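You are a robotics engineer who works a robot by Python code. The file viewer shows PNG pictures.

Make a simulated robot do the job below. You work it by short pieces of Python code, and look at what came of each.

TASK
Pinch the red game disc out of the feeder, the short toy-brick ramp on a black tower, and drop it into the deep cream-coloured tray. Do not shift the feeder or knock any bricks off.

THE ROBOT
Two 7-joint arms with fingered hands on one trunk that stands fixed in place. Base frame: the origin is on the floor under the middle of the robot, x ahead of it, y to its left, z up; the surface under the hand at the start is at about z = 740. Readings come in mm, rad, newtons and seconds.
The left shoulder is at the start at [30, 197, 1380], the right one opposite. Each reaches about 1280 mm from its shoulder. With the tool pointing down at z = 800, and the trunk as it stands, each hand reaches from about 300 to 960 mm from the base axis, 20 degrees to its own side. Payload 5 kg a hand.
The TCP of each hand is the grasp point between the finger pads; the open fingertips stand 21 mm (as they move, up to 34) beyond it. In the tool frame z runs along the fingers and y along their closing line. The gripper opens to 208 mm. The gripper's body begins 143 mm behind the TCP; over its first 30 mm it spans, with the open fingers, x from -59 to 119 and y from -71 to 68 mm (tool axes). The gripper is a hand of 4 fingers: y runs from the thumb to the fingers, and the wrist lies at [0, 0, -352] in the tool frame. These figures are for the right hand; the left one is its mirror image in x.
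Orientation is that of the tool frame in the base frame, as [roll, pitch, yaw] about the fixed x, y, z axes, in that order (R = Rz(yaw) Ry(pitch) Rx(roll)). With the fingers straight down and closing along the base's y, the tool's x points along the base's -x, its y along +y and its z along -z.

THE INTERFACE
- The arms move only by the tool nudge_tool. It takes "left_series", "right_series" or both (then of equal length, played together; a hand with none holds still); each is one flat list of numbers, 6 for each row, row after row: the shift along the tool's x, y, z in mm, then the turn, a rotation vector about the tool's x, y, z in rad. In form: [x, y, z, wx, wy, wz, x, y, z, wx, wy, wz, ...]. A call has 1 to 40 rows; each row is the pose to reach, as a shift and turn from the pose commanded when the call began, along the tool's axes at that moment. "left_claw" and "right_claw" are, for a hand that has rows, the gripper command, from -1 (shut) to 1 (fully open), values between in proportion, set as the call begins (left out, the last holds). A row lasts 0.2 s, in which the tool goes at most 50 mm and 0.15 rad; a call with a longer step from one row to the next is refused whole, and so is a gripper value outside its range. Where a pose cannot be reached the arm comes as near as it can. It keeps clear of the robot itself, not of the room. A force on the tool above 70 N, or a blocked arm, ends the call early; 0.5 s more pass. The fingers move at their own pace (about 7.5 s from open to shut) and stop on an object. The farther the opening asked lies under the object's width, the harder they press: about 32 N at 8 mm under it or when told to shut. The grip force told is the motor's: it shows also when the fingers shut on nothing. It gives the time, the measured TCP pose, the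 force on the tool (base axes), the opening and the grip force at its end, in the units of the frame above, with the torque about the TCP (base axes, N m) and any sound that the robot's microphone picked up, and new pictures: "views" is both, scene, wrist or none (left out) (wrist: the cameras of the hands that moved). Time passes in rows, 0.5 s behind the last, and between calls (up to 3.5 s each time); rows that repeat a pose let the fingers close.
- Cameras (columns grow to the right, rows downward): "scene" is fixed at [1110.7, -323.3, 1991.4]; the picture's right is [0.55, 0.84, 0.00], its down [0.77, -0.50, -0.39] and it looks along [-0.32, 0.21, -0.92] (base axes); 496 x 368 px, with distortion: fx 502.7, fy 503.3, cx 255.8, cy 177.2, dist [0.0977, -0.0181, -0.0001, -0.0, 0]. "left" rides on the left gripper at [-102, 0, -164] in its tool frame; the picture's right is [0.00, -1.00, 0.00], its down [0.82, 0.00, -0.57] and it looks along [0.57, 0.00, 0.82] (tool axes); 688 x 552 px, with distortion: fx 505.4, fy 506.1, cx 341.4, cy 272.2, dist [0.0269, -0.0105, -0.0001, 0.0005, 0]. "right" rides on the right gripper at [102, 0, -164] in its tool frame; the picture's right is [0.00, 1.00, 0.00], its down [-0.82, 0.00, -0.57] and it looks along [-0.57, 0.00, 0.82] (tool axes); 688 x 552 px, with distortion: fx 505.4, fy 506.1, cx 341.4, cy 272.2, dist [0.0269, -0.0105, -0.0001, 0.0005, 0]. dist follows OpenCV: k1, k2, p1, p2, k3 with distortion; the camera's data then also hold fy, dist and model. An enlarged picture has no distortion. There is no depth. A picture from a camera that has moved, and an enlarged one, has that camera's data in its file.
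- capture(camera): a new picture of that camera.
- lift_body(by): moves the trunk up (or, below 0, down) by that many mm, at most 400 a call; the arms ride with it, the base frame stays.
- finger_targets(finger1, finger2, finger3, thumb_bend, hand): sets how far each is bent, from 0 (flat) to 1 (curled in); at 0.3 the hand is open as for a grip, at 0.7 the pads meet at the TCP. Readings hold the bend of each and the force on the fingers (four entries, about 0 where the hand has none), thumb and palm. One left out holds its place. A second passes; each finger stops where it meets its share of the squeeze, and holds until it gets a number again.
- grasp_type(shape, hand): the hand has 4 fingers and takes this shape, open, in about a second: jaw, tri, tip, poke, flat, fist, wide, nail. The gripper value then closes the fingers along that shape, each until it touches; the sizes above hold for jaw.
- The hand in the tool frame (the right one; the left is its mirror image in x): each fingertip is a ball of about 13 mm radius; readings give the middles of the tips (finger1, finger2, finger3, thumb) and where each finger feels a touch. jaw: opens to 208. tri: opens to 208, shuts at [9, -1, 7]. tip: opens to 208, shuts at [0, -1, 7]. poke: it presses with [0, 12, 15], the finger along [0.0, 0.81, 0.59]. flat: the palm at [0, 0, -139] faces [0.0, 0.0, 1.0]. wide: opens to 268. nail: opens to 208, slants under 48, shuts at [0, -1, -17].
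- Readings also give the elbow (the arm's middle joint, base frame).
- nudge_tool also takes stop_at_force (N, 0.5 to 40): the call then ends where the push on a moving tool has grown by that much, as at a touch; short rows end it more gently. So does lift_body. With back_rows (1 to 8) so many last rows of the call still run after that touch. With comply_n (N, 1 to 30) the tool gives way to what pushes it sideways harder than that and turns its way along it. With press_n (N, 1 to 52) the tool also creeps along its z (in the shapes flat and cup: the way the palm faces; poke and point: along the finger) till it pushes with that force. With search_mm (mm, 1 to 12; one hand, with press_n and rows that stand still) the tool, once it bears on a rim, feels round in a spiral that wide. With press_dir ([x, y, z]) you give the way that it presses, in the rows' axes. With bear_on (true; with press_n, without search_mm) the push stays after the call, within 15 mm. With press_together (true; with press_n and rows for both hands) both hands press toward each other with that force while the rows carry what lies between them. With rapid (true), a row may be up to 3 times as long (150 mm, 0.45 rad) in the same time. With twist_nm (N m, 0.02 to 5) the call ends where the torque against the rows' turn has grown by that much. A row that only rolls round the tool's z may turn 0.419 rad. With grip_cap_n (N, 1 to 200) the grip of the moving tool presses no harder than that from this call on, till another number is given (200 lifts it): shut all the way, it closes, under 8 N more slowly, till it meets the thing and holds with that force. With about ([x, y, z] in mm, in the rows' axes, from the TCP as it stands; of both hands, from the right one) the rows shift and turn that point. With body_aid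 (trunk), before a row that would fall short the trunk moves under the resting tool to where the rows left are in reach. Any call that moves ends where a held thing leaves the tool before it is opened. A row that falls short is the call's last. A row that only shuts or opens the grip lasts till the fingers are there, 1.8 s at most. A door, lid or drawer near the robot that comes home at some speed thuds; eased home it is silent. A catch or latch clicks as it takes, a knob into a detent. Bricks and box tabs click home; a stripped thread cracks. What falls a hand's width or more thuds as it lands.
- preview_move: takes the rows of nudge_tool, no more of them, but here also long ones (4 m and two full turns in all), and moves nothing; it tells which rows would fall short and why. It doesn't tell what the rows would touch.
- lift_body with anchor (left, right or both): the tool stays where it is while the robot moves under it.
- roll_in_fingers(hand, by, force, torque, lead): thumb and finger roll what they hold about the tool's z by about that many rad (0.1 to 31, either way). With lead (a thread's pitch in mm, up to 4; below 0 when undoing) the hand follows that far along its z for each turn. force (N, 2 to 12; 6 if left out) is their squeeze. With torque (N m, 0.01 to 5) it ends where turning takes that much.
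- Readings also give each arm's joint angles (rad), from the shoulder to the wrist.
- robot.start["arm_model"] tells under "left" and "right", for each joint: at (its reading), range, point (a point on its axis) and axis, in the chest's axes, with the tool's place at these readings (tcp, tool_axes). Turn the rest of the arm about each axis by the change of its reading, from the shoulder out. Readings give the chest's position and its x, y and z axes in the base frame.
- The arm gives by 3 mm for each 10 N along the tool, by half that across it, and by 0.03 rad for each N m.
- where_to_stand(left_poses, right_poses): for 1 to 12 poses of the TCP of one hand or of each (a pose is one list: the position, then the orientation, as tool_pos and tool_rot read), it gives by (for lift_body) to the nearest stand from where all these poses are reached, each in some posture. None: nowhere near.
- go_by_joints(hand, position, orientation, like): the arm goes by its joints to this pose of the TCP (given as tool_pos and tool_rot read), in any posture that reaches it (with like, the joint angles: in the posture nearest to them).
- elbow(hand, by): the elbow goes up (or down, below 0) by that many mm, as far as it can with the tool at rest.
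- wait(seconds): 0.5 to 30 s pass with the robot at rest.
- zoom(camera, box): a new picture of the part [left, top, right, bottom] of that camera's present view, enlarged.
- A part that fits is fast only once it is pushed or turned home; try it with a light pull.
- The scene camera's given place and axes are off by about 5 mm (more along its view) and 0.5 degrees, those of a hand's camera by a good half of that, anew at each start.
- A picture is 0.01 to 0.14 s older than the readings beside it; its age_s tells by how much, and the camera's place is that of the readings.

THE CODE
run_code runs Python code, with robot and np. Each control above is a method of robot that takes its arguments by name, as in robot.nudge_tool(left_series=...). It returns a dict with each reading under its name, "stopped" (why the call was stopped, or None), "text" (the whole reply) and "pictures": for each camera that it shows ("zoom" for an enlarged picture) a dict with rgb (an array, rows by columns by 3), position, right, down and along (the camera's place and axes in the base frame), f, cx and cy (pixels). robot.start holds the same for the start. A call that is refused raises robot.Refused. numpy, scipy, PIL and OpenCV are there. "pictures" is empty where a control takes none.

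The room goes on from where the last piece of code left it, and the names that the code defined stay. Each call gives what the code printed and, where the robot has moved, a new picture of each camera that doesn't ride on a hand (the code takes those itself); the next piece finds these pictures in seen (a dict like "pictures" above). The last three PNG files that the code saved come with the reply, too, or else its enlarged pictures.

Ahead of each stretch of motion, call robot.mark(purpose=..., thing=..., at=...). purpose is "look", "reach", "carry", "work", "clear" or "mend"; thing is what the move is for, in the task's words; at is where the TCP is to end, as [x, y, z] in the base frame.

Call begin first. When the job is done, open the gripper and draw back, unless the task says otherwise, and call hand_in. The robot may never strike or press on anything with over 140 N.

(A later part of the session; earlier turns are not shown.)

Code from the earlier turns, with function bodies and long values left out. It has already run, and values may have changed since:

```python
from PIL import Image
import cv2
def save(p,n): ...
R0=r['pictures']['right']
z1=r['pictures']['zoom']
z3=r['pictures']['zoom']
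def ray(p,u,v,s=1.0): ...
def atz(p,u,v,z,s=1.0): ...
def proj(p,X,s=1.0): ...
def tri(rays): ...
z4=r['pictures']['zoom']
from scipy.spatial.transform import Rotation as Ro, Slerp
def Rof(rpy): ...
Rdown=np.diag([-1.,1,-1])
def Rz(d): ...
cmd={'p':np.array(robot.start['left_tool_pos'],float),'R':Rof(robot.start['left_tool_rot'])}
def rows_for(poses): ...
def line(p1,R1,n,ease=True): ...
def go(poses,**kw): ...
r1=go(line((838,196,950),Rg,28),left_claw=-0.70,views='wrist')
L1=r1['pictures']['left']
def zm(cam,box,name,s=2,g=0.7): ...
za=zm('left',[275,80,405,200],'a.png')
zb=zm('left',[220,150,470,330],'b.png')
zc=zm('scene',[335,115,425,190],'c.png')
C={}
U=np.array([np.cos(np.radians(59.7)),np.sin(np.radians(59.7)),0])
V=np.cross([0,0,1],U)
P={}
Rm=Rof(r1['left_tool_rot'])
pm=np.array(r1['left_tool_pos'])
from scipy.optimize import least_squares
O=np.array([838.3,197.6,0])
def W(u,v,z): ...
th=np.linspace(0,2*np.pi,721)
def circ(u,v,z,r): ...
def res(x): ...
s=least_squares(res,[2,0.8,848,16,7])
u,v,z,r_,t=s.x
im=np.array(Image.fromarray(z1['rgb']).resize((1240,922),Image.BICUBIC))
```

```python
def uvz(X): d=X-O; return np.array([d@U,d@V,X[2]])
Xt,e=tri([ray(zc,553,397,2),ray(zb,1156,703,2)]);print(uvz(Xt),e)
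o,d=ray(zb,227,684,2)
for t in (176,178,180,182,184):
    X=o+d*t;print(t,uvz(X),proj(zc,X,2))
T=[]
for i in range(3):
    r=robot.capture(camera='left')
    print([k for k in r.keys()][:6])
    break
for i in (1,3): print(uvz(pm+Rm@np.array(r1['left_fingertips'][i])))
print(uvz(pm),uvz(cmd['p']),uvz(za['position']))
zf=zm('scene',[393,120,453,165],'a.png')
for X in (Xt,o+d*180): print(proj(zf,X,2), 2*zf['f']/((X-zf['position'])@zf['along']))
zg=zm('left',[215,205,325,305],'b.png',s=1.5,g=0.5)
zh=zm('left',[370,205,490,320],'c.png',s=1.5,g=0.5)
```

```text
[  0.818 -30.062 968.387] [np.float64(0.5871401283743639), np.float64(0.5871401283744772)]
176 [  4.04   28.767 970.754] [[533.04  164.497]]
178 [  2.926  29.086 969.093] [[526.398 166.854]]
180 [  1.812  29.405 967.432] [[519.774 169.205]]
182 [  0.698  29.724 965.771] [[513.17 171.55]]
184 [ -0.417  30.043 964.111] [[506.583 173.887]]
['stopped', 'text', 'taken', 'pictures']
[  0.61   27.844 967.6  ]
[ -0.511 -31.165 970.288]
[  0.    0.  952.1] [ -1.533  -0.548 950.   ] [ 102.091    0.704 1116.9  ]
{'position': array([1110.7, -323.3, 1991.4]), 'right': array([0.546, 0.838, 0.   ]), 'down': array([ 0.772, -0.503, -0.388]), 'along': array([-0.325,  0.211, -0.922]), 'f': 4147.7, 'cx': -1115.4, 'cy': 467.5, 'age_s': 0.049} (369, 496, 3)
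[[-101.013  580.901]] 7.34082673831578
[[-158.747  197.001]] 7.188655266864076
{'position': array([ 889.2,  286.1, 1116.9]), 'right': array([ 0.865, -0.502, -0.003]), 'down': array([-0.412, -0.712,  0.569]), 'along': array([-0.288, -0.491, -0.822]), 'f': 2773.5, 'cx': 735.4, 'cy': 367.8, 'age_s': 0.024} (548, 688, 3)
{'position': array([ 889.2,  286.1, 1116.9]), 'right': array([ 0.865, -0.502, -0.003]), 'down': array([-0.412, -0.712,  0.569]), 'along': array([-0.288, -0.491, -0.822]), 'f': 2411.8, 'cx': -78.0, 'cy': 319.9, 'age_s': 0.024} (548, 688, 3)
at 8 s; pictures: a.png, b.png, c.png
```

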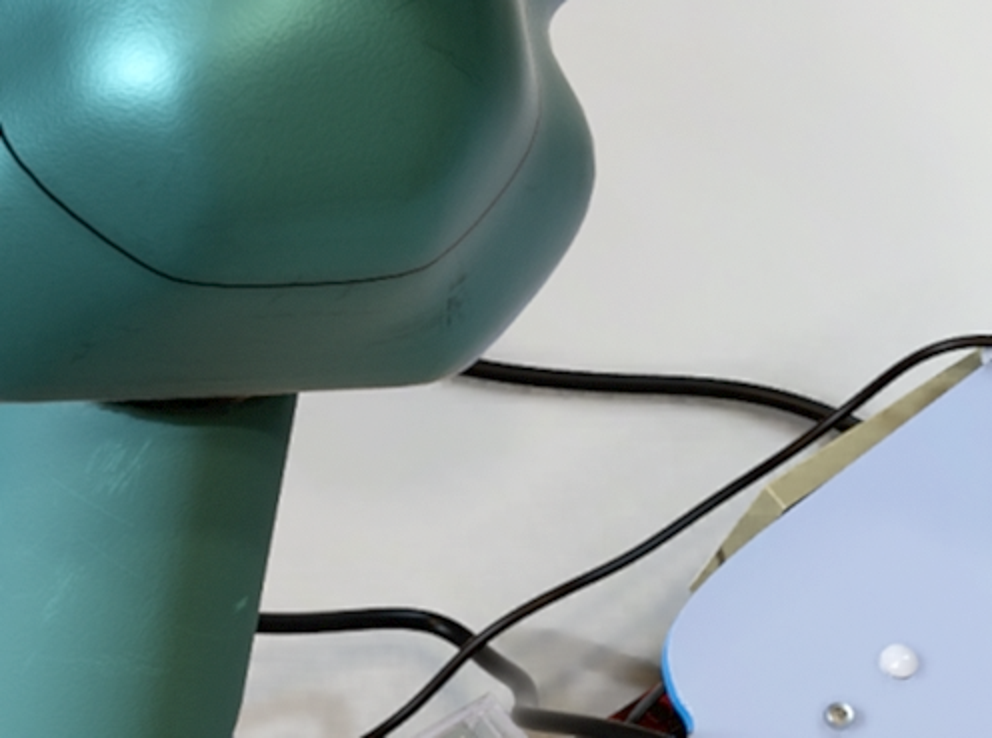

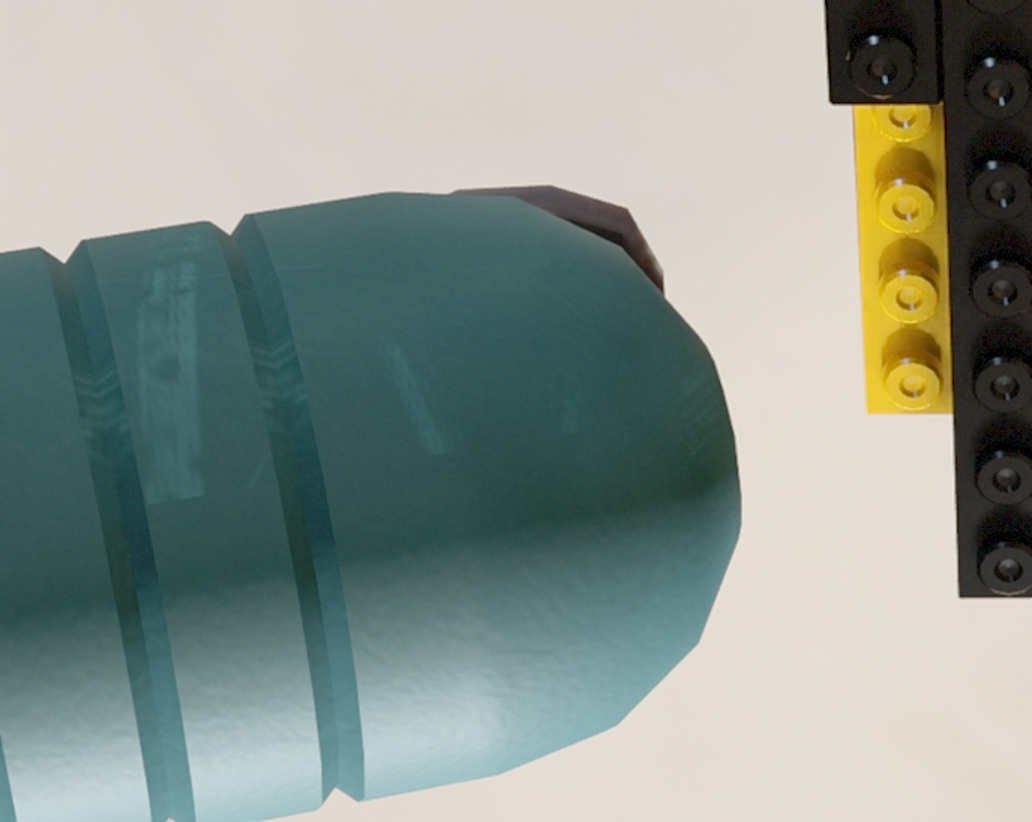

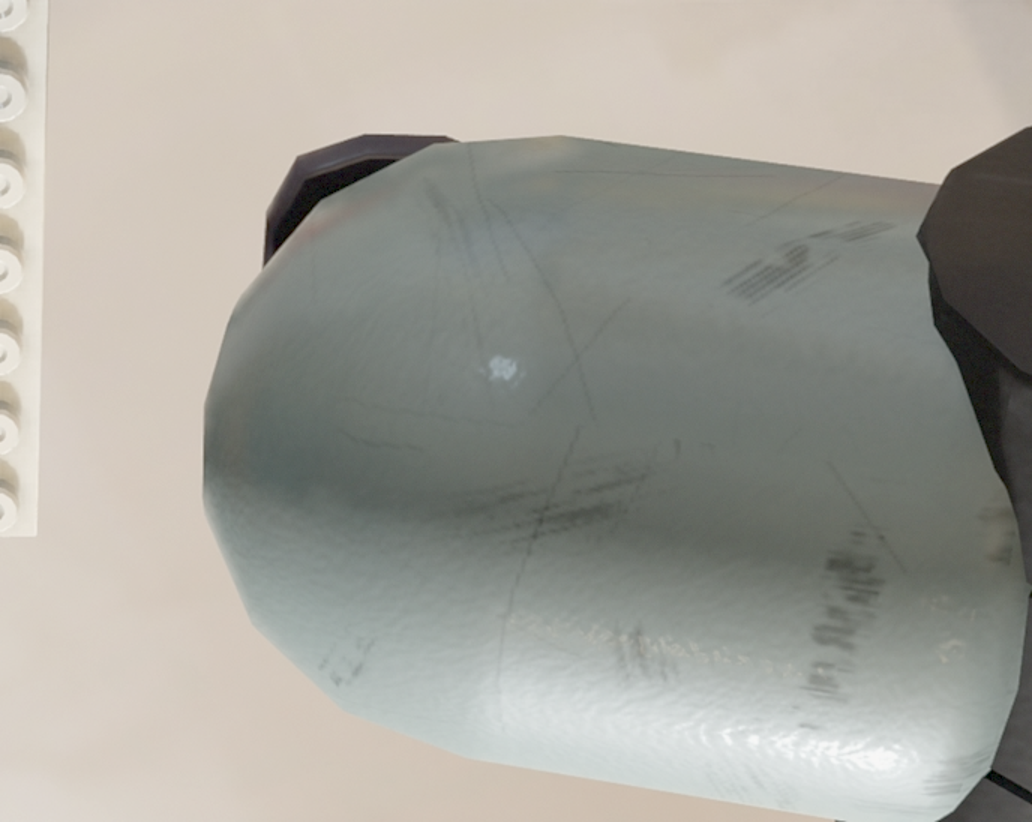

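```python
for n,rs in dict(beam=[ray(z1,392,832,2.5),ray(za,1030,760,2)],beam2=[ray(z4,619,957,3),ray(zb,1107,43,2)],yel=[ray(z4,1195,797,3),ray(L1,505,113)],wh=[ray(z4,1270,891,3),ray(L1,541,96)]).items():
    X,e=tri(rs);print(n,X,uvz(X),e)
for a,b in [((291,356),(417,173)),((457,284),(524,184)),((518,423),(504,287)),((350,499),(398,273))]:
    print(tri([ray(z3,*a,2),ray(R0,*b)]))
zr=zm('right',[380,155,555,300],'a.png',s=1.5,g=1)
zt=zm('scene',[185,240,270,315],'b.png',s=2,g=1)
```

```text
beam [838.665 151.179 775.757] [-39.896 -23.736 775.757] [np.float64(0.6484446212926884), np.float64(0.648444621292931)]
beam2 [870.265 145.669 775.783] [-28.71  -53.799 775.783] [np.float64(0.8688240981017827), np.float64(0.868824098101871)]
yel [916.303 185.728 883.612] [ 29.105 -73.337 883.612] [np.float64(0.748867973576183), np.float64(0.7488679735759102)]
wh [932.808 185.216 884.329] [ 36.989 -87.846 884.329] [np.float64(0.5581234551386979), np.float64(0.5581234551389033)]
(array([ 804.066, -293.143,  751.229]), [np.float64(0.46846620845397546), np.float64(0.46846620845386167)])
(array([ 820.414, -183.225,  740.526]), [np.float64(2.390395972058108), np.float64(2.390395972058081)])
(array([ 919.761, -198.556,  776.66 ]), [np.float64(1.6714313726068135), np.float64(1.6714313726068888)])
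(array([ 902.937, -307.607,  774.369]), [np.float64(0.7587666840759236), np.float64(0.758766684075902)])
{'position': array([ 607.6, -363.6, 1197.4]), 'right': array([0.005, 1.   , 0.001]), 'down': array([ 0.821, -0.005,  0.57 ]), 'along': array([ 0.57 , -0.002, -0.821]), 'f': 1915.1, 'cx': -131.6, 'cy': 442.6, 'age_s': 0.045} (548, 688, 3)
{'position': array([1110.7, -323.3, 1991.4]), 'right': array([0.546, 0.838, 0.   ]), 'down': array([ 0.772, -0.503, -0.388]), 'along': array([-0.325,  0.211, -0.922]), 'f': 2500.6, 'cx': 388.0, 'cy': -311.0, 'age_s': 0.049} (369, 496, 3)
at 8 s; pictures: a.png, b.png
```

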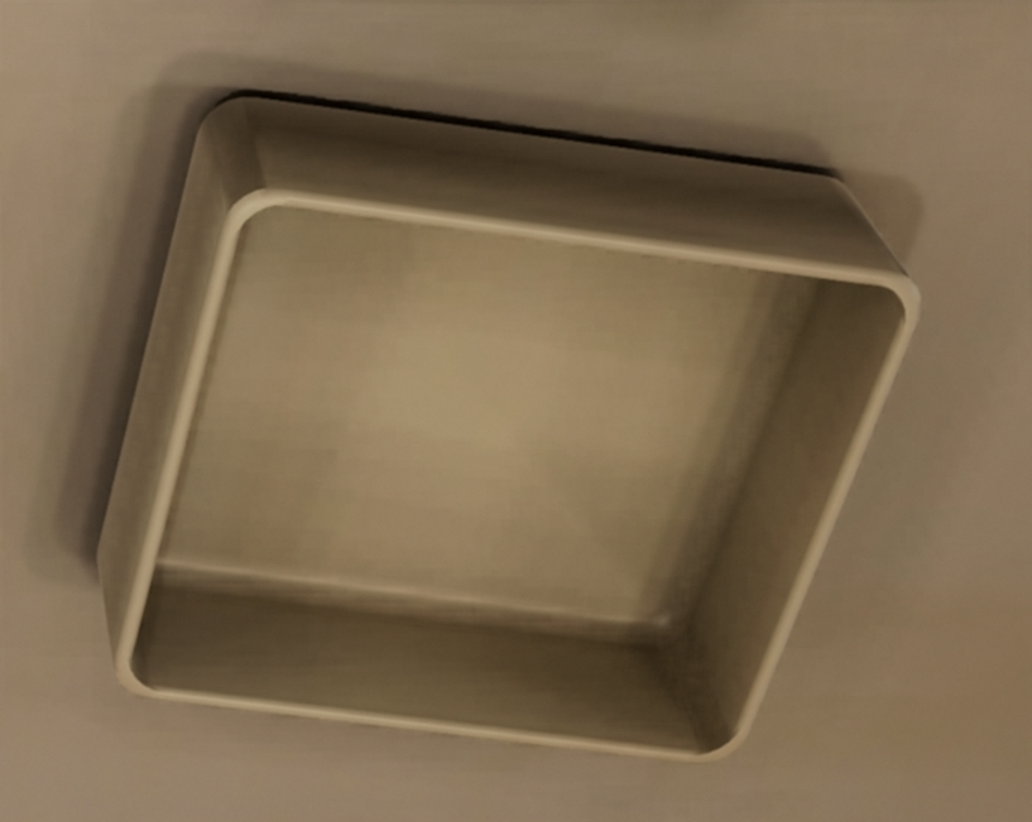

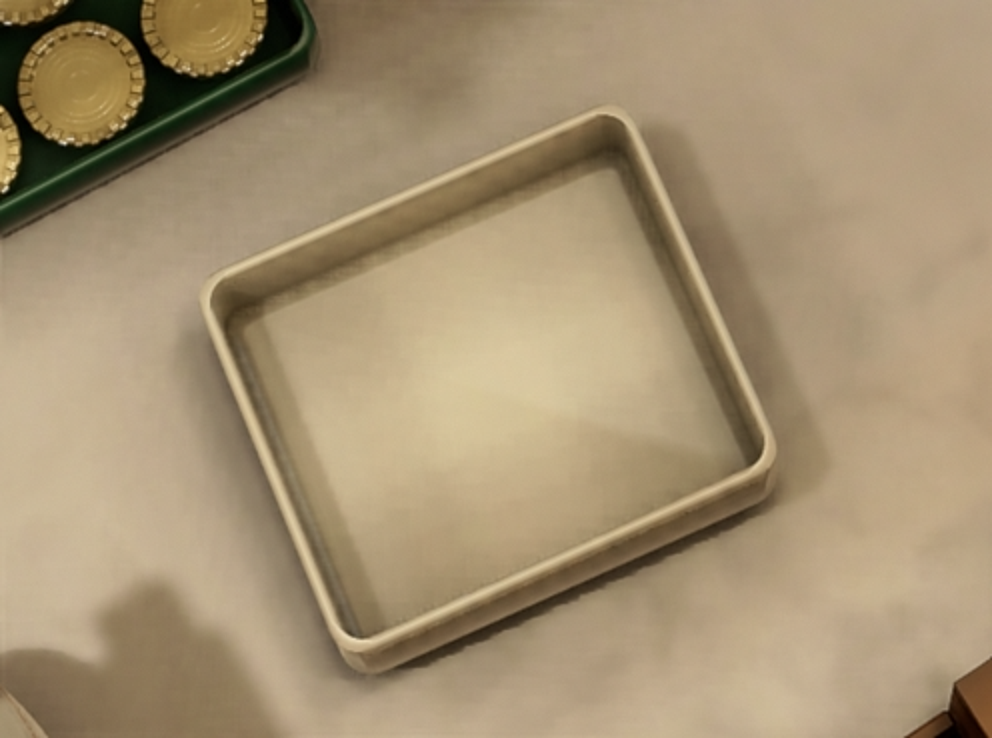

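```python
zi=zm('left',[430,0,688,420],'a.png',s=2,g=0.8)
zj=zm('scene',[315,160,435,250],'b.png',s=2.5,g=0.8)
for a,b in [((206,285),(243,197)),((620,110),(915,285)),((773,463),(730,753)),((350,648),(122,688))]:
    print(tri([ray(zt,*a,2),ray(zr,*b,1.5)]))
```

```text
{'position': array([ 889.2,  286.1, 1116.9]), 'right': array([ 0.865, -0.502, -0.003]), 'down': array([-0.412, -0.712,  0.569]), 'along': array([-0.288, -0.491, -0.822]), 'f': 664.2, 'cx': 226.0, 'cy': 354.3, 'age_s': 0.024} (548, 688, 3)
{'position': array([1110.7, -323.3, 1991.4]), 'right': array([0.546, 0.838, 0.   ]), 'down': array([ 0.772, -0.503, -0.388]), 'along': array([-0.325,  0.211, -0.922]), 'f': 2068.2, 'cx': -237.7, 'cy': 70.4, 'age_s': 0.049} (369, 496, 3)
(array([ 808.514, -293.465,  777.623]), [np.float64(0.4281716965400581), np.float64(0.42817169654005455)])
(array([ 825.942, -183.535,  776.216]), [np.float64(1.1357920165372333), np.float64(1.135792016537117)])
(array([ 919.798, -198.489,  778.139]), [np.float64(2.0943001896446582), np.float64(2.0943001896446405)])
(array([ 902.612, -308.34 ,  780.526]), [np.float64(0.31861745881755554), np.float64(0.31861745881735826)])
at 8 s; pictures: a.png, b.png
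```

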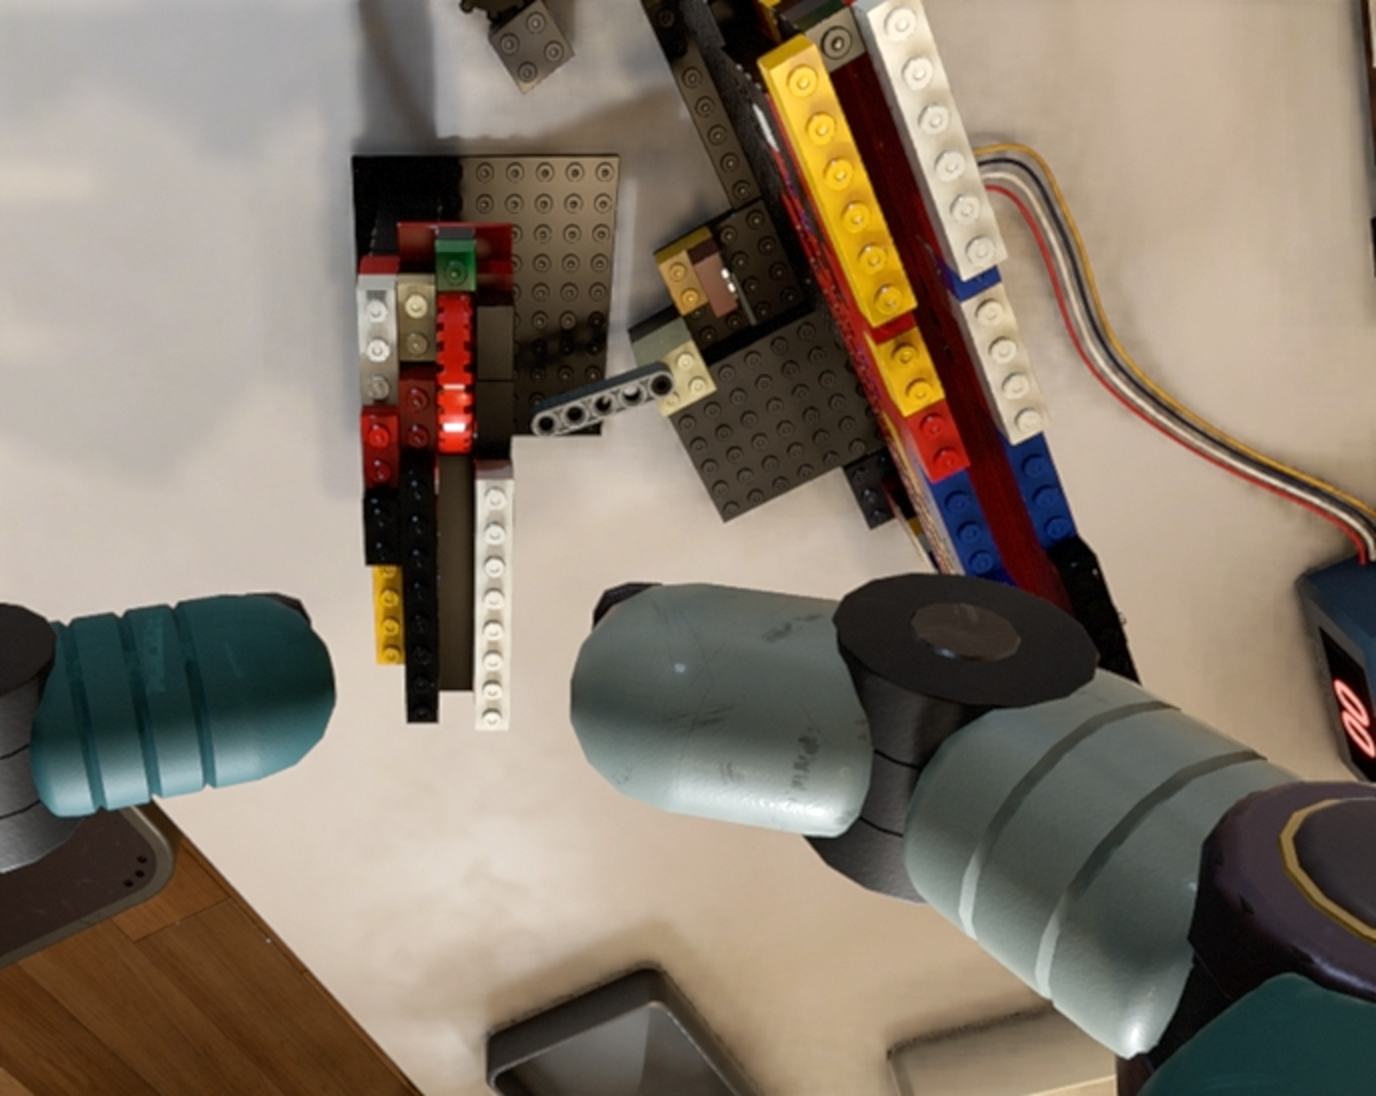

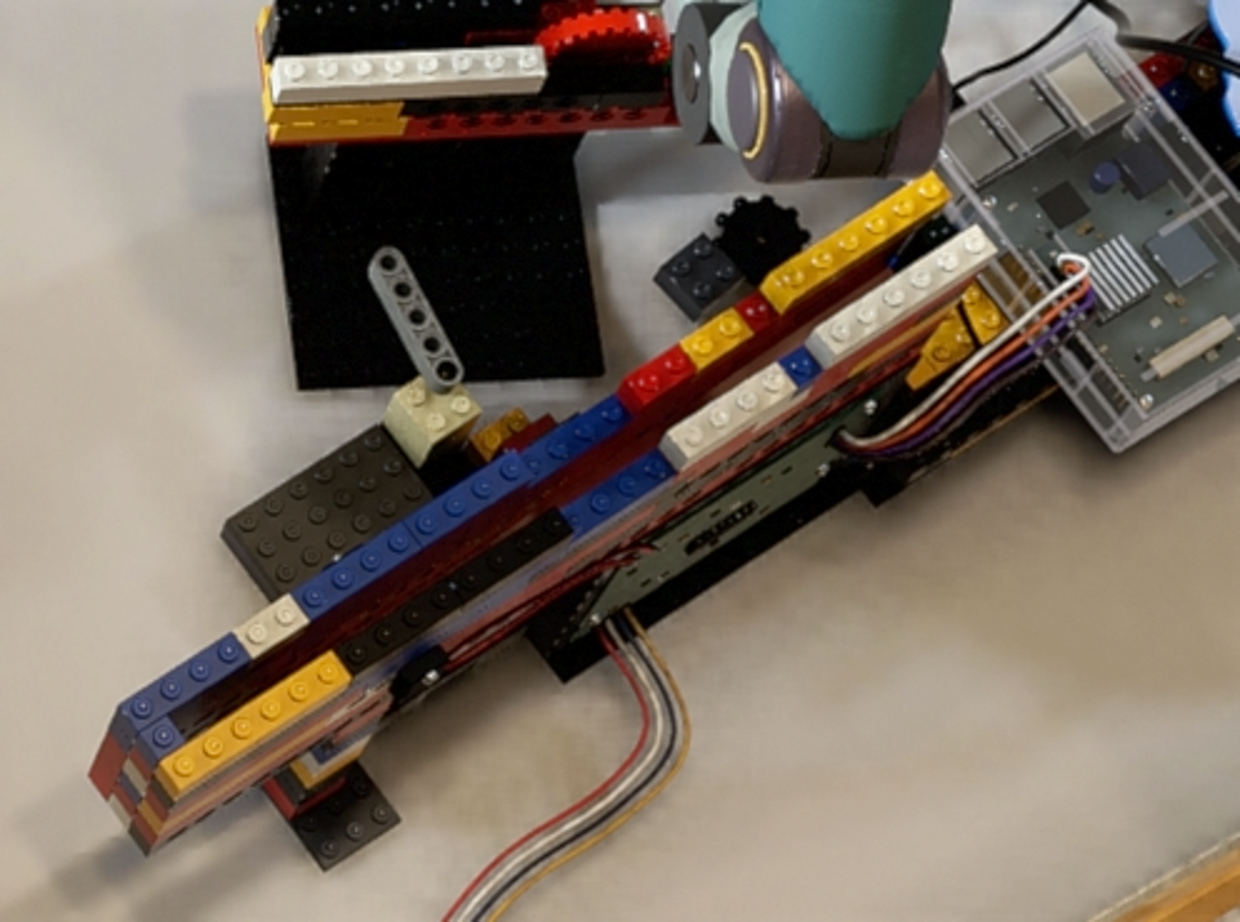

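```python
for n,a,b in [('y6a',(929,187),(801,80)),('y6b',(787,280),(888,299)),('y2a',(730,327),(904,355)),('y2b',(702,345),(919,391)),('r a',(674,364),(932,426)),('r b',(646,383),(946,459)),('b a',(610,414),(956,501)),('b b',(583,432),(968,533))]:
    X,e=tri([ray(zj,*a,2.5),ray(zi,*b,2)]);print(n,X,uvz(X),round(e[0],2))
def atu(p,a,b,u,s):
    o,d=ray(p,a,b,s);t=(u-(o-O)@U)/(d@U);return uvz(o+t*d)
print('joint face',atu(zi,966,632,17.5,2),atu(zi,1098,660,17.5,2),atu(zi,834,620,17.5,2))
print('other face (scene)',atu(zj,690,72,-16,2.5),atu(zj,700,145,-16,2.5))
print('prox mid',atu(zi,1130,860,1,2))
print('knuckle scene',atu(zj,745,100,-20,2.5))
```

```text
y6a [916.718 225.248 885.318] [ 63.435 -53.757 885.318] 0.98
y6b [916.774 183.864 883.401] [ 27.733 -74.684 883.401] 1.2
y2a [917.037 168.964 875.414] [ 15.001 -82.429 875.414] 0.91
y2b [917.072 160.769 875.383] [  7.943 -86.593 875.383] 0.98
r a [917.061 152.55  874.982] [  0.841 -90.731 874.982] 0.88
r b [917.202 144.358 874.662] [ -6.161 -94.986 874.662] 0.92
b a [917.278 133.404 872.256] [ -15.58  -100.578  872.256] 0.09
b b [917.25  125.349 872.45 ] [ -22.549 -104.618  872.45 ] 0.24
joint face [ 17.5   -61.964 977.647] [ 17.5   -75.622 983.927] [ 17.5   -46.456 974.888]
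other face (scene) [-16.    -61.973 979.334] [-16.    -78.511 978.2  ]
prox mid [   1.     -77.195 1000.827]
knuckle scene [ -20.     -89.711 1028.082]
at 8 s; pictures: none, as the robot has not moved
```

```python
off=np.array(W(1.1,0.7,967.5))-(cmd['p']+cmd['R']@np.array([0,0,-16.85]))  # seen minus commanded
print(off)
Rp=Ro.from_rotvec(np.radians(5)*U).as_matrix()@Rz(59.7)@Rdown
def tcp_for(X,R,q=10.): return np.array(X)-off-R@np.array([0,0,q])
p1=tcp_for(W(4.5,0.8,892),Rp)
robot.mark(purpose='reach',thing='red game disc',at=[float(x) for x in tcp_for(W(4.5,0.8,864),Rp)])
r=robot.grasp_type(shape='tip',hand='left'); print(r['left_fingertips'],r['left_bend'],r['left_gripper_width'])
rv=Ro.from_matrix(cmd['R'].T@Rp).as_rotvec(); ps=[]
for i in range(1,35):
    s=(1-np.cos(np.pi*(i/34)**1.8))/2
    ps.append((cmd['p']+s*(p1-cmd['p']),cmd['R']@Ro.from_rotvec(rv*s).as_matrix()))
r2=go(ps,left_claw=-1+2*15/208,stop_at_force=5,views='wrist')
save(r2['pictures']['left'],'a.png')
zk=zm('left',[240,130,440,290],'b.png')
zl=zm('scene',[340,135,410,190],'c.png',s=2.5)
```

```text
[0.251 2.903 0.65 ]
[[-36.5, 165.0, -19.6], [-0.4, 114.2, 8.9], [36.8, 164.8, -19.9], [-0.4, -117.2, 6.9]] [0.0, 0.31, 0.0, 0.32] 199.0
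time_s: 19.2
left_tool_pos: [838.6, 200.5, 902.7]
left_tool_rot: [3.059, -0.001, -2.101]
left_force: [-0.3, 0.6, -0.2]
left_torque: [0.01, -0.03, 0.0]
left_gripper_width: 15.1
left_grip_force: 0.0
left_shape: tip
left_bend: [0.0, 0.67, 0.0, 0.67]
left_finger forces: [0.0, 0.1, 0.1, 0.0, 0.0, 0.1]
left_fingertips: [[-36.5, 165.0, -19.6], [0.2, 20.1, 7.9], [36.8, 164.8, -19.9], [-0.2, -22.8, 5.9]]
left_joint angles: [-0.201, 1.26, -0.503, 1.061, 0.108, 0.946, 2.571]
left_elbow: [490.9, 166.9, 1507.4]
left joints allow a turn about the tool's z of: [6.109, -0.698]
trunk travel left (down, up): [-232.0, 258.0]
chest position: [7.2, -1.4, 1378.7]
chest axes: [[1.0, 0.0, -0.005], [0.0, 1.0, 0.0008], [0.005, -0.0008, 1.0]]
{'position': array([ 901.8,  281.1, 1066.6]), 'right': array([ 0.861, -0.501, -0.086]), 'down': array([-0.369, -0.733,  0.571]), 'along': array([-0.349, -0.46 , -0.816]), 'f': 1736.3, 'cx': 348.8, 'cy': 486.8, 'age_s': 0.03} (548, 688, 3)
{'position': array([1110.7, -323.3, 1991.4]), 'right': array([0.546, 0.838, 0.   ]), 'down': array([ 0.772, -0.503, -0.388]), 'along': array([-0.325,  0.211, -0.922]), 'f': 3389.0, 'cx': -550.0, 'cy': 283.0, 'age_s': 0.055} (369, 496, 3)
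at 19 s; pictures: scene, a.png, b.png, c.png
```

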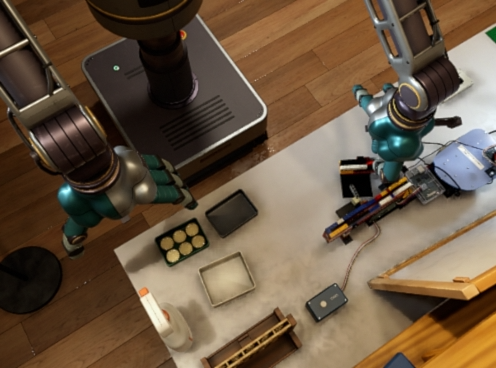

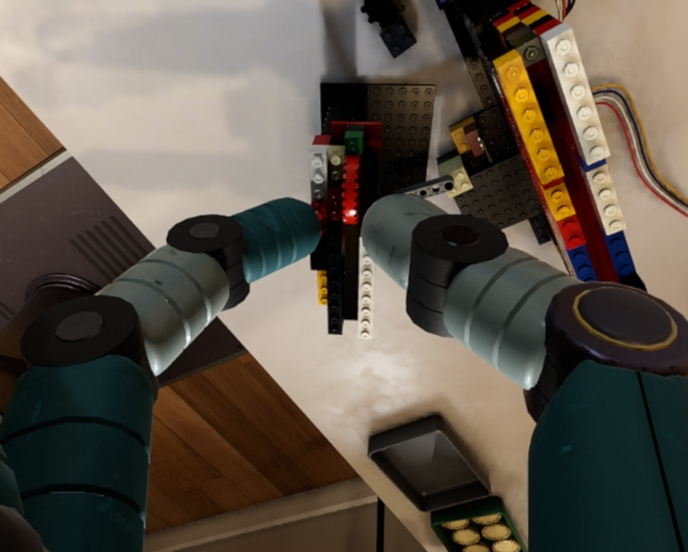

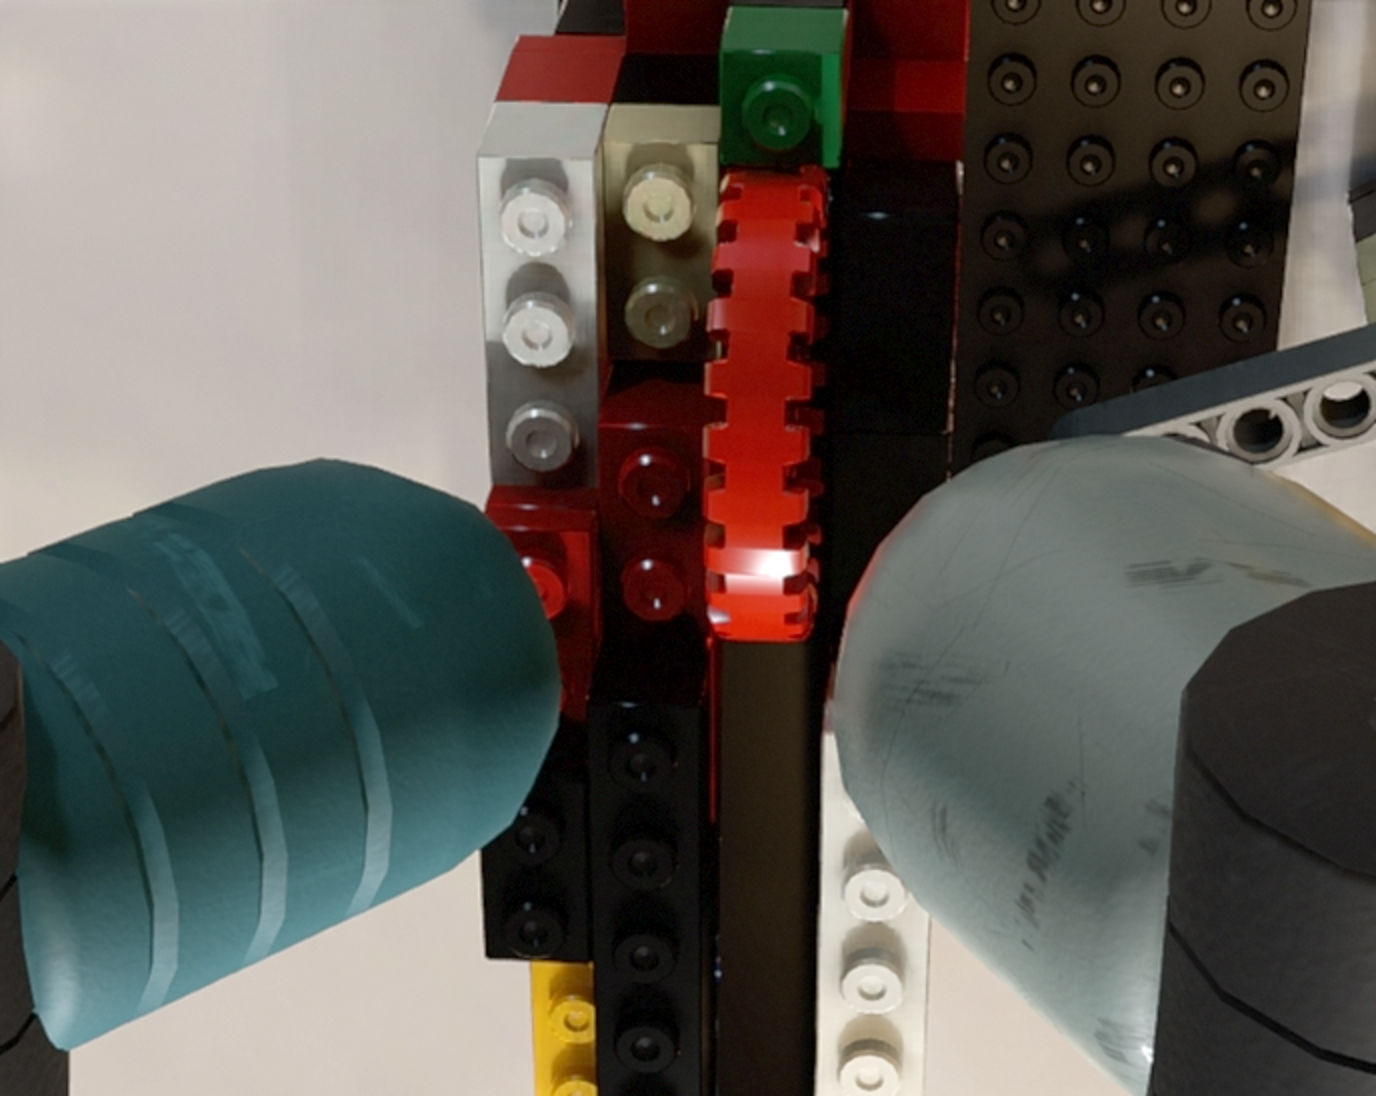

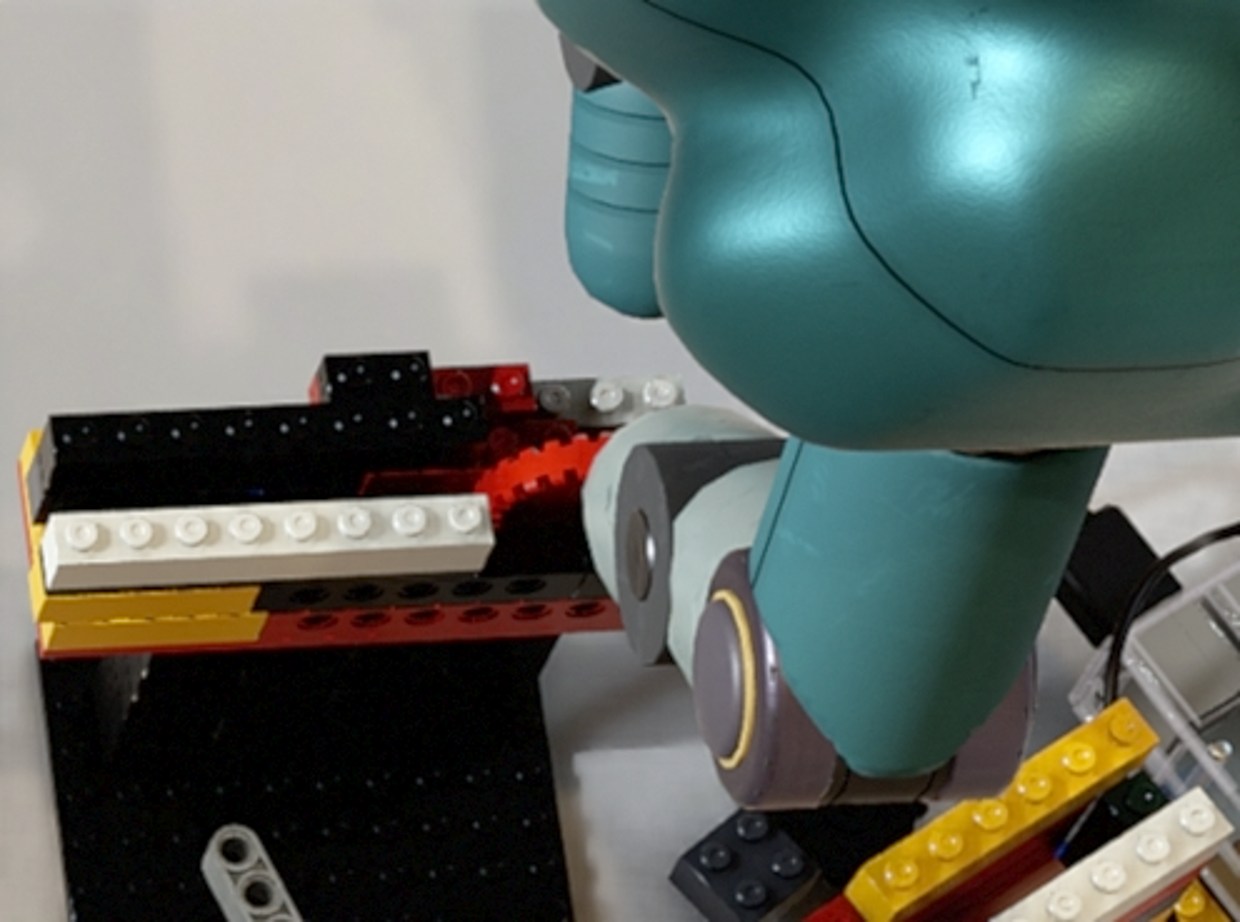

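```python
def register(z,obs,s=2):
    def f(d):
        q=dict(z);q['position']=z['position']+d
        return np.concatenate([proj(q,P[k],s)[0]-np.array(v) for k,v in obs.items()])
    so=least_squares(f,[0,0,0]);q=dict(z);q['position']=z['position']+so.x
    print('shift',so.x,'rms',np.sqrt((so.fun**2).mean()));return q
zk2=register(zk,dict(green=(775,118),ww1=(532,222),ww2=(536,334),tan=(540,441),rw1=(653,483),rw2=(654,590),blk=(645,762),w6=(873,893),w5=(871,986),w4=(869,1076)))
F,e=tri([ray(zk2,333,682,2),ray(zl,658,227,2.5)]);print('finger',uvz(F),e)
Th,e=tri([ray(zk2,1101,697,2),ray(zl,690,510,2.5)]);print('thumb',uvz(Th),e)
print('gap mid',atu(zk2,698.5,690,uvz((F+Th)/2)[0],2))
print('disc top',uvz(atz(zk2,756,500,865.5,2)))
Rm=Rof(r2['left_tool_rot']);pm=np.array(r2['left_tool_pos'])
for i in (1,3): print(uvz(pm+Rm@np.array(r2['left_fingertips'][i])))
print('joint',atu(r2['pictures']['left'],459,235,21,1), 'knuckle',atu(r2['pictures']['left'],625,313,25,1))
```

```text
shift [1.017 2.27  0.289] rms 2.818273085379518
finger [  5.44   23.214 895.32 ] [np.float64(0.07387020968793186), np.float64(0.0738702096880084)]
thumb [  4.724 -20.553 892.353] [np.float64(0.45651141538497714), np.float64(0.4565114153852466)]
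gap mid [  5.082   2.229 893.782]
disc top [  2.889   0.922 865.5  ]
[  2.477  21.888 896.485]
[  2.817 -21.032 894.939]
joint [ 21.    -38.421 924.165] knuckle [ 25.    -73.468 964.999]
at 19 s; pictures: none, as the robot has not moved
```

```python
p0=cmd['p'].copy()
dz=[3,7.5,12,16.5,20.5,23.5,25.7,27.2,28.2,28.9,29.3]
ps=[(p0+min(1,d/16)*(-0.5*U-1.4*V)-np.array([0,0,d]),Rp) for d in dz]
r3=go(ps,stop_at_force=2,views='wrist')
zm1=zm('left',[250,140,430,290],'a.png')
zm2=zm('scene',[340,135,410,190],'b.png',s=2.5)
```

```text
time_s: 21.8
left_tool_pos: [840.7, 197.6, 875.6]
left_tool_rot: [3.055, -0.001, -2.102]
left_force: [0.4, -0.2, 1.4]
left_torque: [0.01, 0.01, 0.01]
left_gripper_width: 15.1
left_grip_force: 0.0
left_shape: tip
left_bend: [0.0, 0.67, 0.0, 0.67]
left_finger forces: [0.0, 1.4, 0.1, 0.0, 0.0, 0.0]
left_fingertips: [[-36.5, 165.0, -19.6], [0.2, 20.1, 7.9], [36.8, 164.8, -19.9], [-0.2, -22.8, 5.9]]
left_touch: [-, [-0.3, 18.3, 21.5], -, -]
left_joint angles: [-0.178, 1.3, -0.48, 1.03, 0.093, 0.93, 2.585]
left_elbow: [496.8, 169.0, 1487.2]
left joints allow a turn about the tool's z of: [6.109, -0.698]
trunk travel left (down, up): [-232.0, 258.0]
chest position: [7.1, -1.5, 1378.5]
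chest axes: [[1.0, 0.0, -0.0049], [0.0, 1.0, 0.0009], [0.0049, -0.0009, 1.0]]
{'position': array([ 905.1,  279.9, 1038.8]), 'right': array([ 0.862, -0.501, -0.085]), 'down': array([-0.37 , -0.733,  0.571]), 'along': array([-0.348, -0.46 , -0.817]), 'f': 1851.5, 'cx': 349.2, 'cy': 482.8, 'age_s': 0.025} (548, 688, 3)
{'position': array([1110.7, -323.3, 1991.4]), 'right': array([0.546, 0.838, 0.   ]), 'down': array([ 0.772, -0.503, -0.388]), 'along': array([-0.325,  0.211, -0.922]), 'f': 3389.0, 'cx': -550.0, 'cy': 283.0, 'age_s': 0.083} (369, 496, 3)
at 22 s; pictures: scene, a.png, b.png
```

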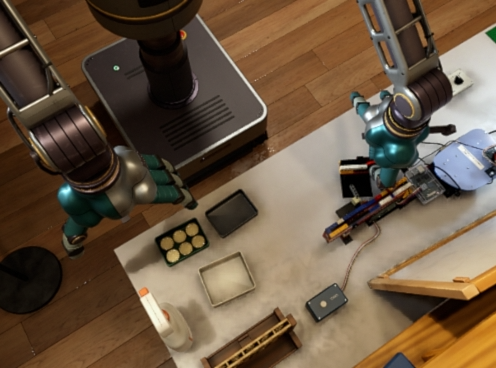

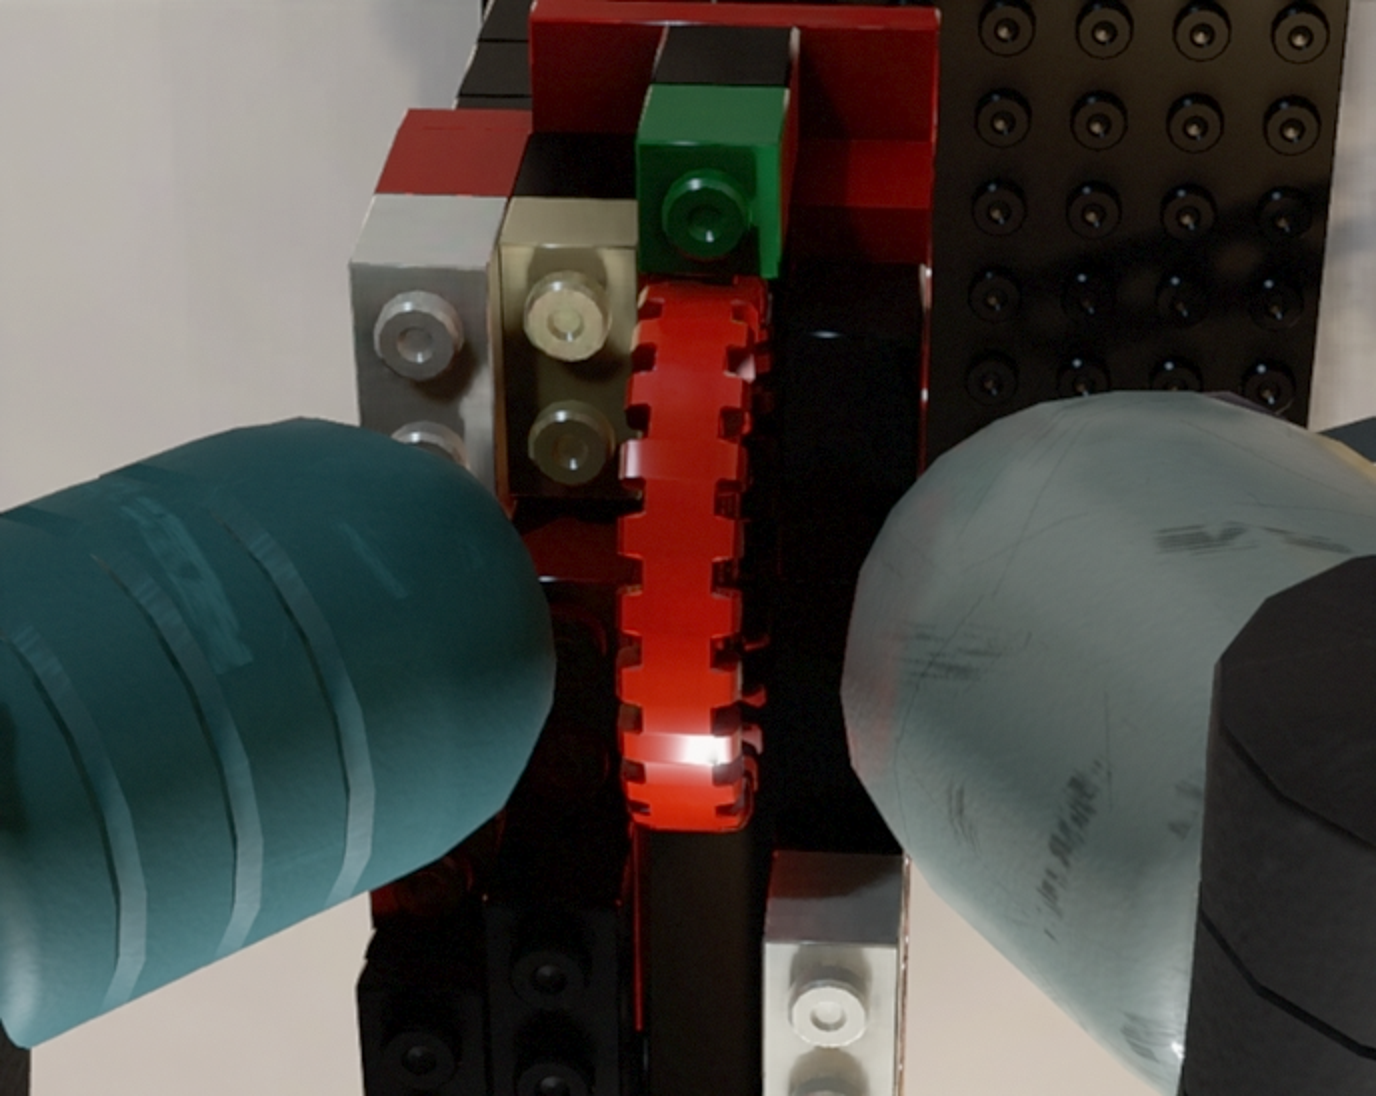

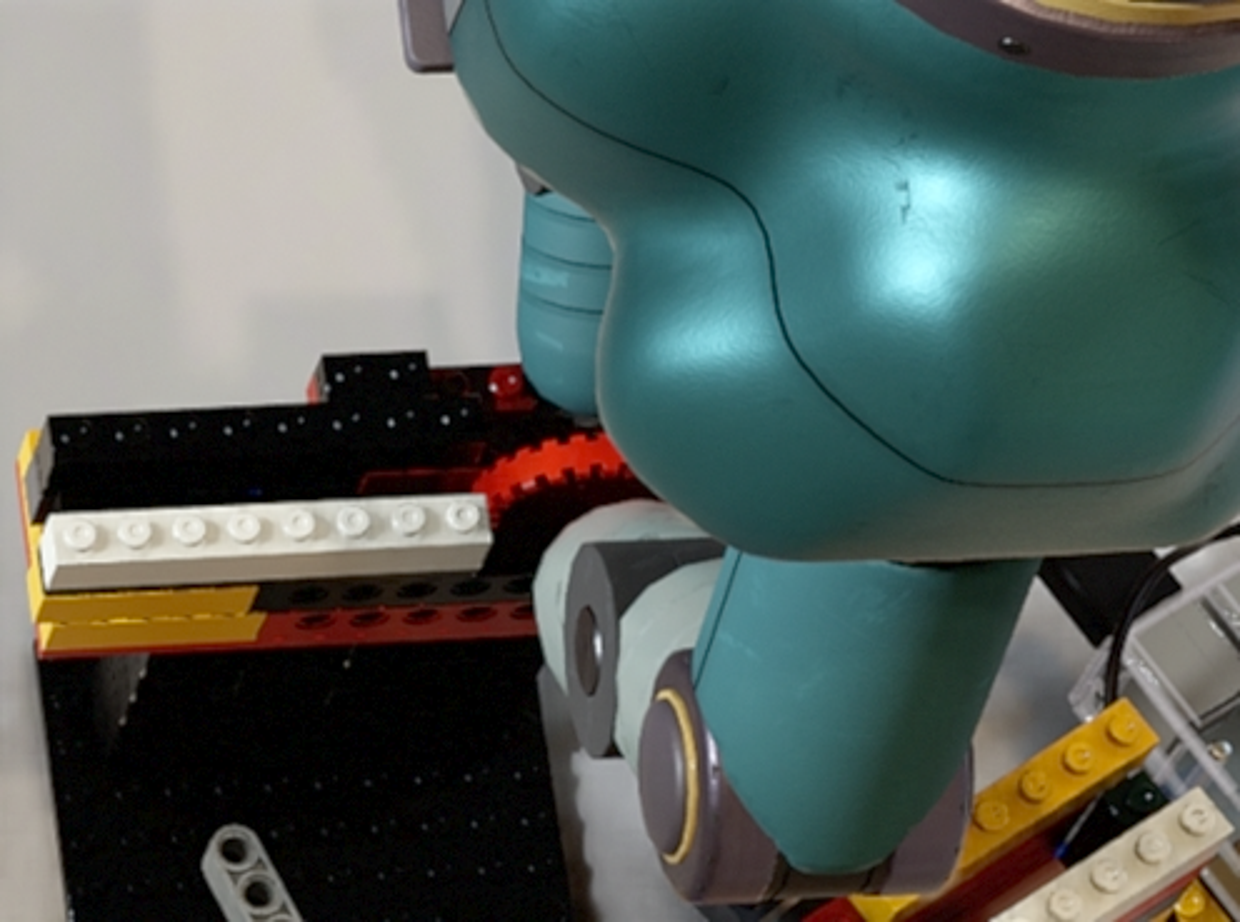

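```python
zq=register(zm1,dict(green=(703,220),ww1=(415,342),blk=(547,977),w7=(827,1014)))
F,e=tri([ray(zq,316,656,2),ray(zm2,608,327,2.5)]);print('finger',uvz(F),e)
Th,e=tri([ray(zq,1122,670,2),ray(zm2,638,606,2.5)]);print('thumb',uvz(Th),e)
print('gap mid',atu(zq,699,663,uvz((F+Th)/2)[0],2))
print('disc top',uvz(atz(zq,679,680,865.5,2)))
print(uvz(cmd['p']),uvz(np.array(r3['left_tool_pos'])),uvz(np.array(r2['left_tool_pos'])),r3['stopped'])
def shift(a,b,box):
    x0,y0,x1,y1=box
    g=lambda z:cv2.cvtColor(z['rgb'],cv2.COLOR_RGB2GRAY).astype(np.float32)[y0:y1,x0:x1]
    M=np.eye(2,3,dtype=np.float32)
    return cv2.findTransformECC(g(a),g(b),M,cv2.MOTION_TRANSLATION)[1][:,2]
print(shift(zl,zm2,(5,190,170,265)),shift(zl,zm2,(420,290,495,365)),shift(zl,zm2,(70,325,125,368)),shift(zl,zm2,(5,270,60,368)))
```

```text
shift [-0.953  1.167 -0.412] rms 1.1272423038103845
finger [  4.107  20.57  866.86 ] [np.float64(0.22237510670255853), np.float64(0.22237510670246452)]
thumb [  3.33  -22.784 863.448] [np.float64(0.4422710389924253), np.float64(0.44227103899241377)]
gap mid [  3.719  -0.287 864.935]
disc top [  2.929   0.753 865.5  ]
[  1.367  -2.72  872.012] [  1.211  -2.072 875.6  ] [  2.655   1.204 902.7  ] None
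[-0.634 -0.16 ] [0.287 0.09 ] [-0.053 -0.019] [-0.644 -0.049]
at 22 s; pictures: none, as the robot has not moved
```

```python
pg=cmd['p']+1.0*V+np.array([0,0,0.7])
r=go([(pg,Rp)],grip_cap_n=5)
r4=go([(pg,Rp)]*3,left_claw=-1,grip_cap_n=5)
zn1=zm('left',[250,140,430,290],'a.png')
zn2=zm('scene',[340,135,410,190],'b.png',s=2.5)
print(shift(zl,zn2,(5,190,170,265)))
```

```text
time_s: 22.2
left_tool_pos: [839.4, 197.8, 875.0]
left_tool_rot: [3.055, -0.001, -2.102]
left_force: [-0.2, 0.1, 0.8]
left_torque: [-0.04, 0.02, -0.04]
left_gripper_width: 15.1
left_grip_force: 0.1
left_shape: tip
left_bend: [0.0, 0.67, 0.0, 0.67]
left_finger forces: [0.0, 0.7, 0.0, 0.0, 0.1, 0.0]
left_fingertips: [[-36.5, 165.0, -19.6], [0.2, 20.1, 7.9], [36.8, 164.8, -19.9], [-0.2, -22.8, 5.9]]
left_touch: [-, [-2.8, 17.6, 22.5], -, -]
left_joint angles: [-0.178, 1.3, -0.48, 1.033, 0.093, 0.929, 2.585]
left_elbow: [496.8, 169.0, 1487.2]
left joints allow a turn about the tool's z of: [6.109, -0.698]
trunk travel left (down, up): [-232.0, 258.0]
chest position: [7.2, -1.5, 1378.5]
chest axes: [[1.0, 0.0, -0.005], [0.0, 1.0, 0.0008], [0.005, -0.0008, 1.0]]
time_s: 23.9
left_tool_pos: [839.6, 197.7, 875.4]
left_tool_rot: [3.055, -0.001, -2.102]
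left_force: [-0.2, 0.5, 0.9]
left_mean force: [-0.03, 0.25, 1.04]
left_torque: [0.02, 0.02, -0.04]
left_gripper_width: 3.0
left_grip_force: 4.9
left_shape: tip
left_bend: [0.15, 0.7, 0.15, 0.69]
left_finger forces: [0.0, 5.1, 0.0, 0.1, 4.1, 0.0]
left_fingertips: [[-37.4, 141.0, -2.6], [0.7, 13.6, 7.5], [37.0, 141.3, -2.0], [0.5, -16.6, 5.6]]
left_touch: [-, [0.0, 5.1, 10.3], -, [0.5, -2.9, 7.3]]
left_joint angles: [-0.178, 1.299, -0.48, 1.033, 0.093, 0.929, 2.585]
left_elbow: [499.5, 168.3, 1489.7]
left joints allow a turn about the tool's z of: [6.109, -0.698]
trunk travel left (down, up): [-232.0, 258.0]
chest position: [7.2, -1.4, 1378.5]
chest axes: [[1.0, 0.0, -0.005], [0.0, 1.0, 0.0008], [0.005, -0.0008, 1.0]]
{'position': array([ 904.1,  280.2, 1039.1]), 'right': array([ 0.861, -0.501, -0.085]), 'down': array([-0.37 , -0.733,  0.572]), 'along': array([-0.348, -0.461, -0.816]), 'f': 1851.5, 'cx': 349.2, 'cy': 482.8, 'age_s': 0.032} (548, 688, 3)
{'position': array([1110.7, -323.3, 1991.4]), 'right': array([0.546, 0.838, 0.   ]), 'down': array([ 0.772, -0.503, -0.388]), 'along': array([-0.325,  0.211, -0.922]), 'f': 3389.0, 'cx': -550.0, 'cy': 283.0, 'age_s': 0.09} (369, 496, 3)
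[-0.627  0.844]
at 24 s; pictures: scene, a.png, b.png
```

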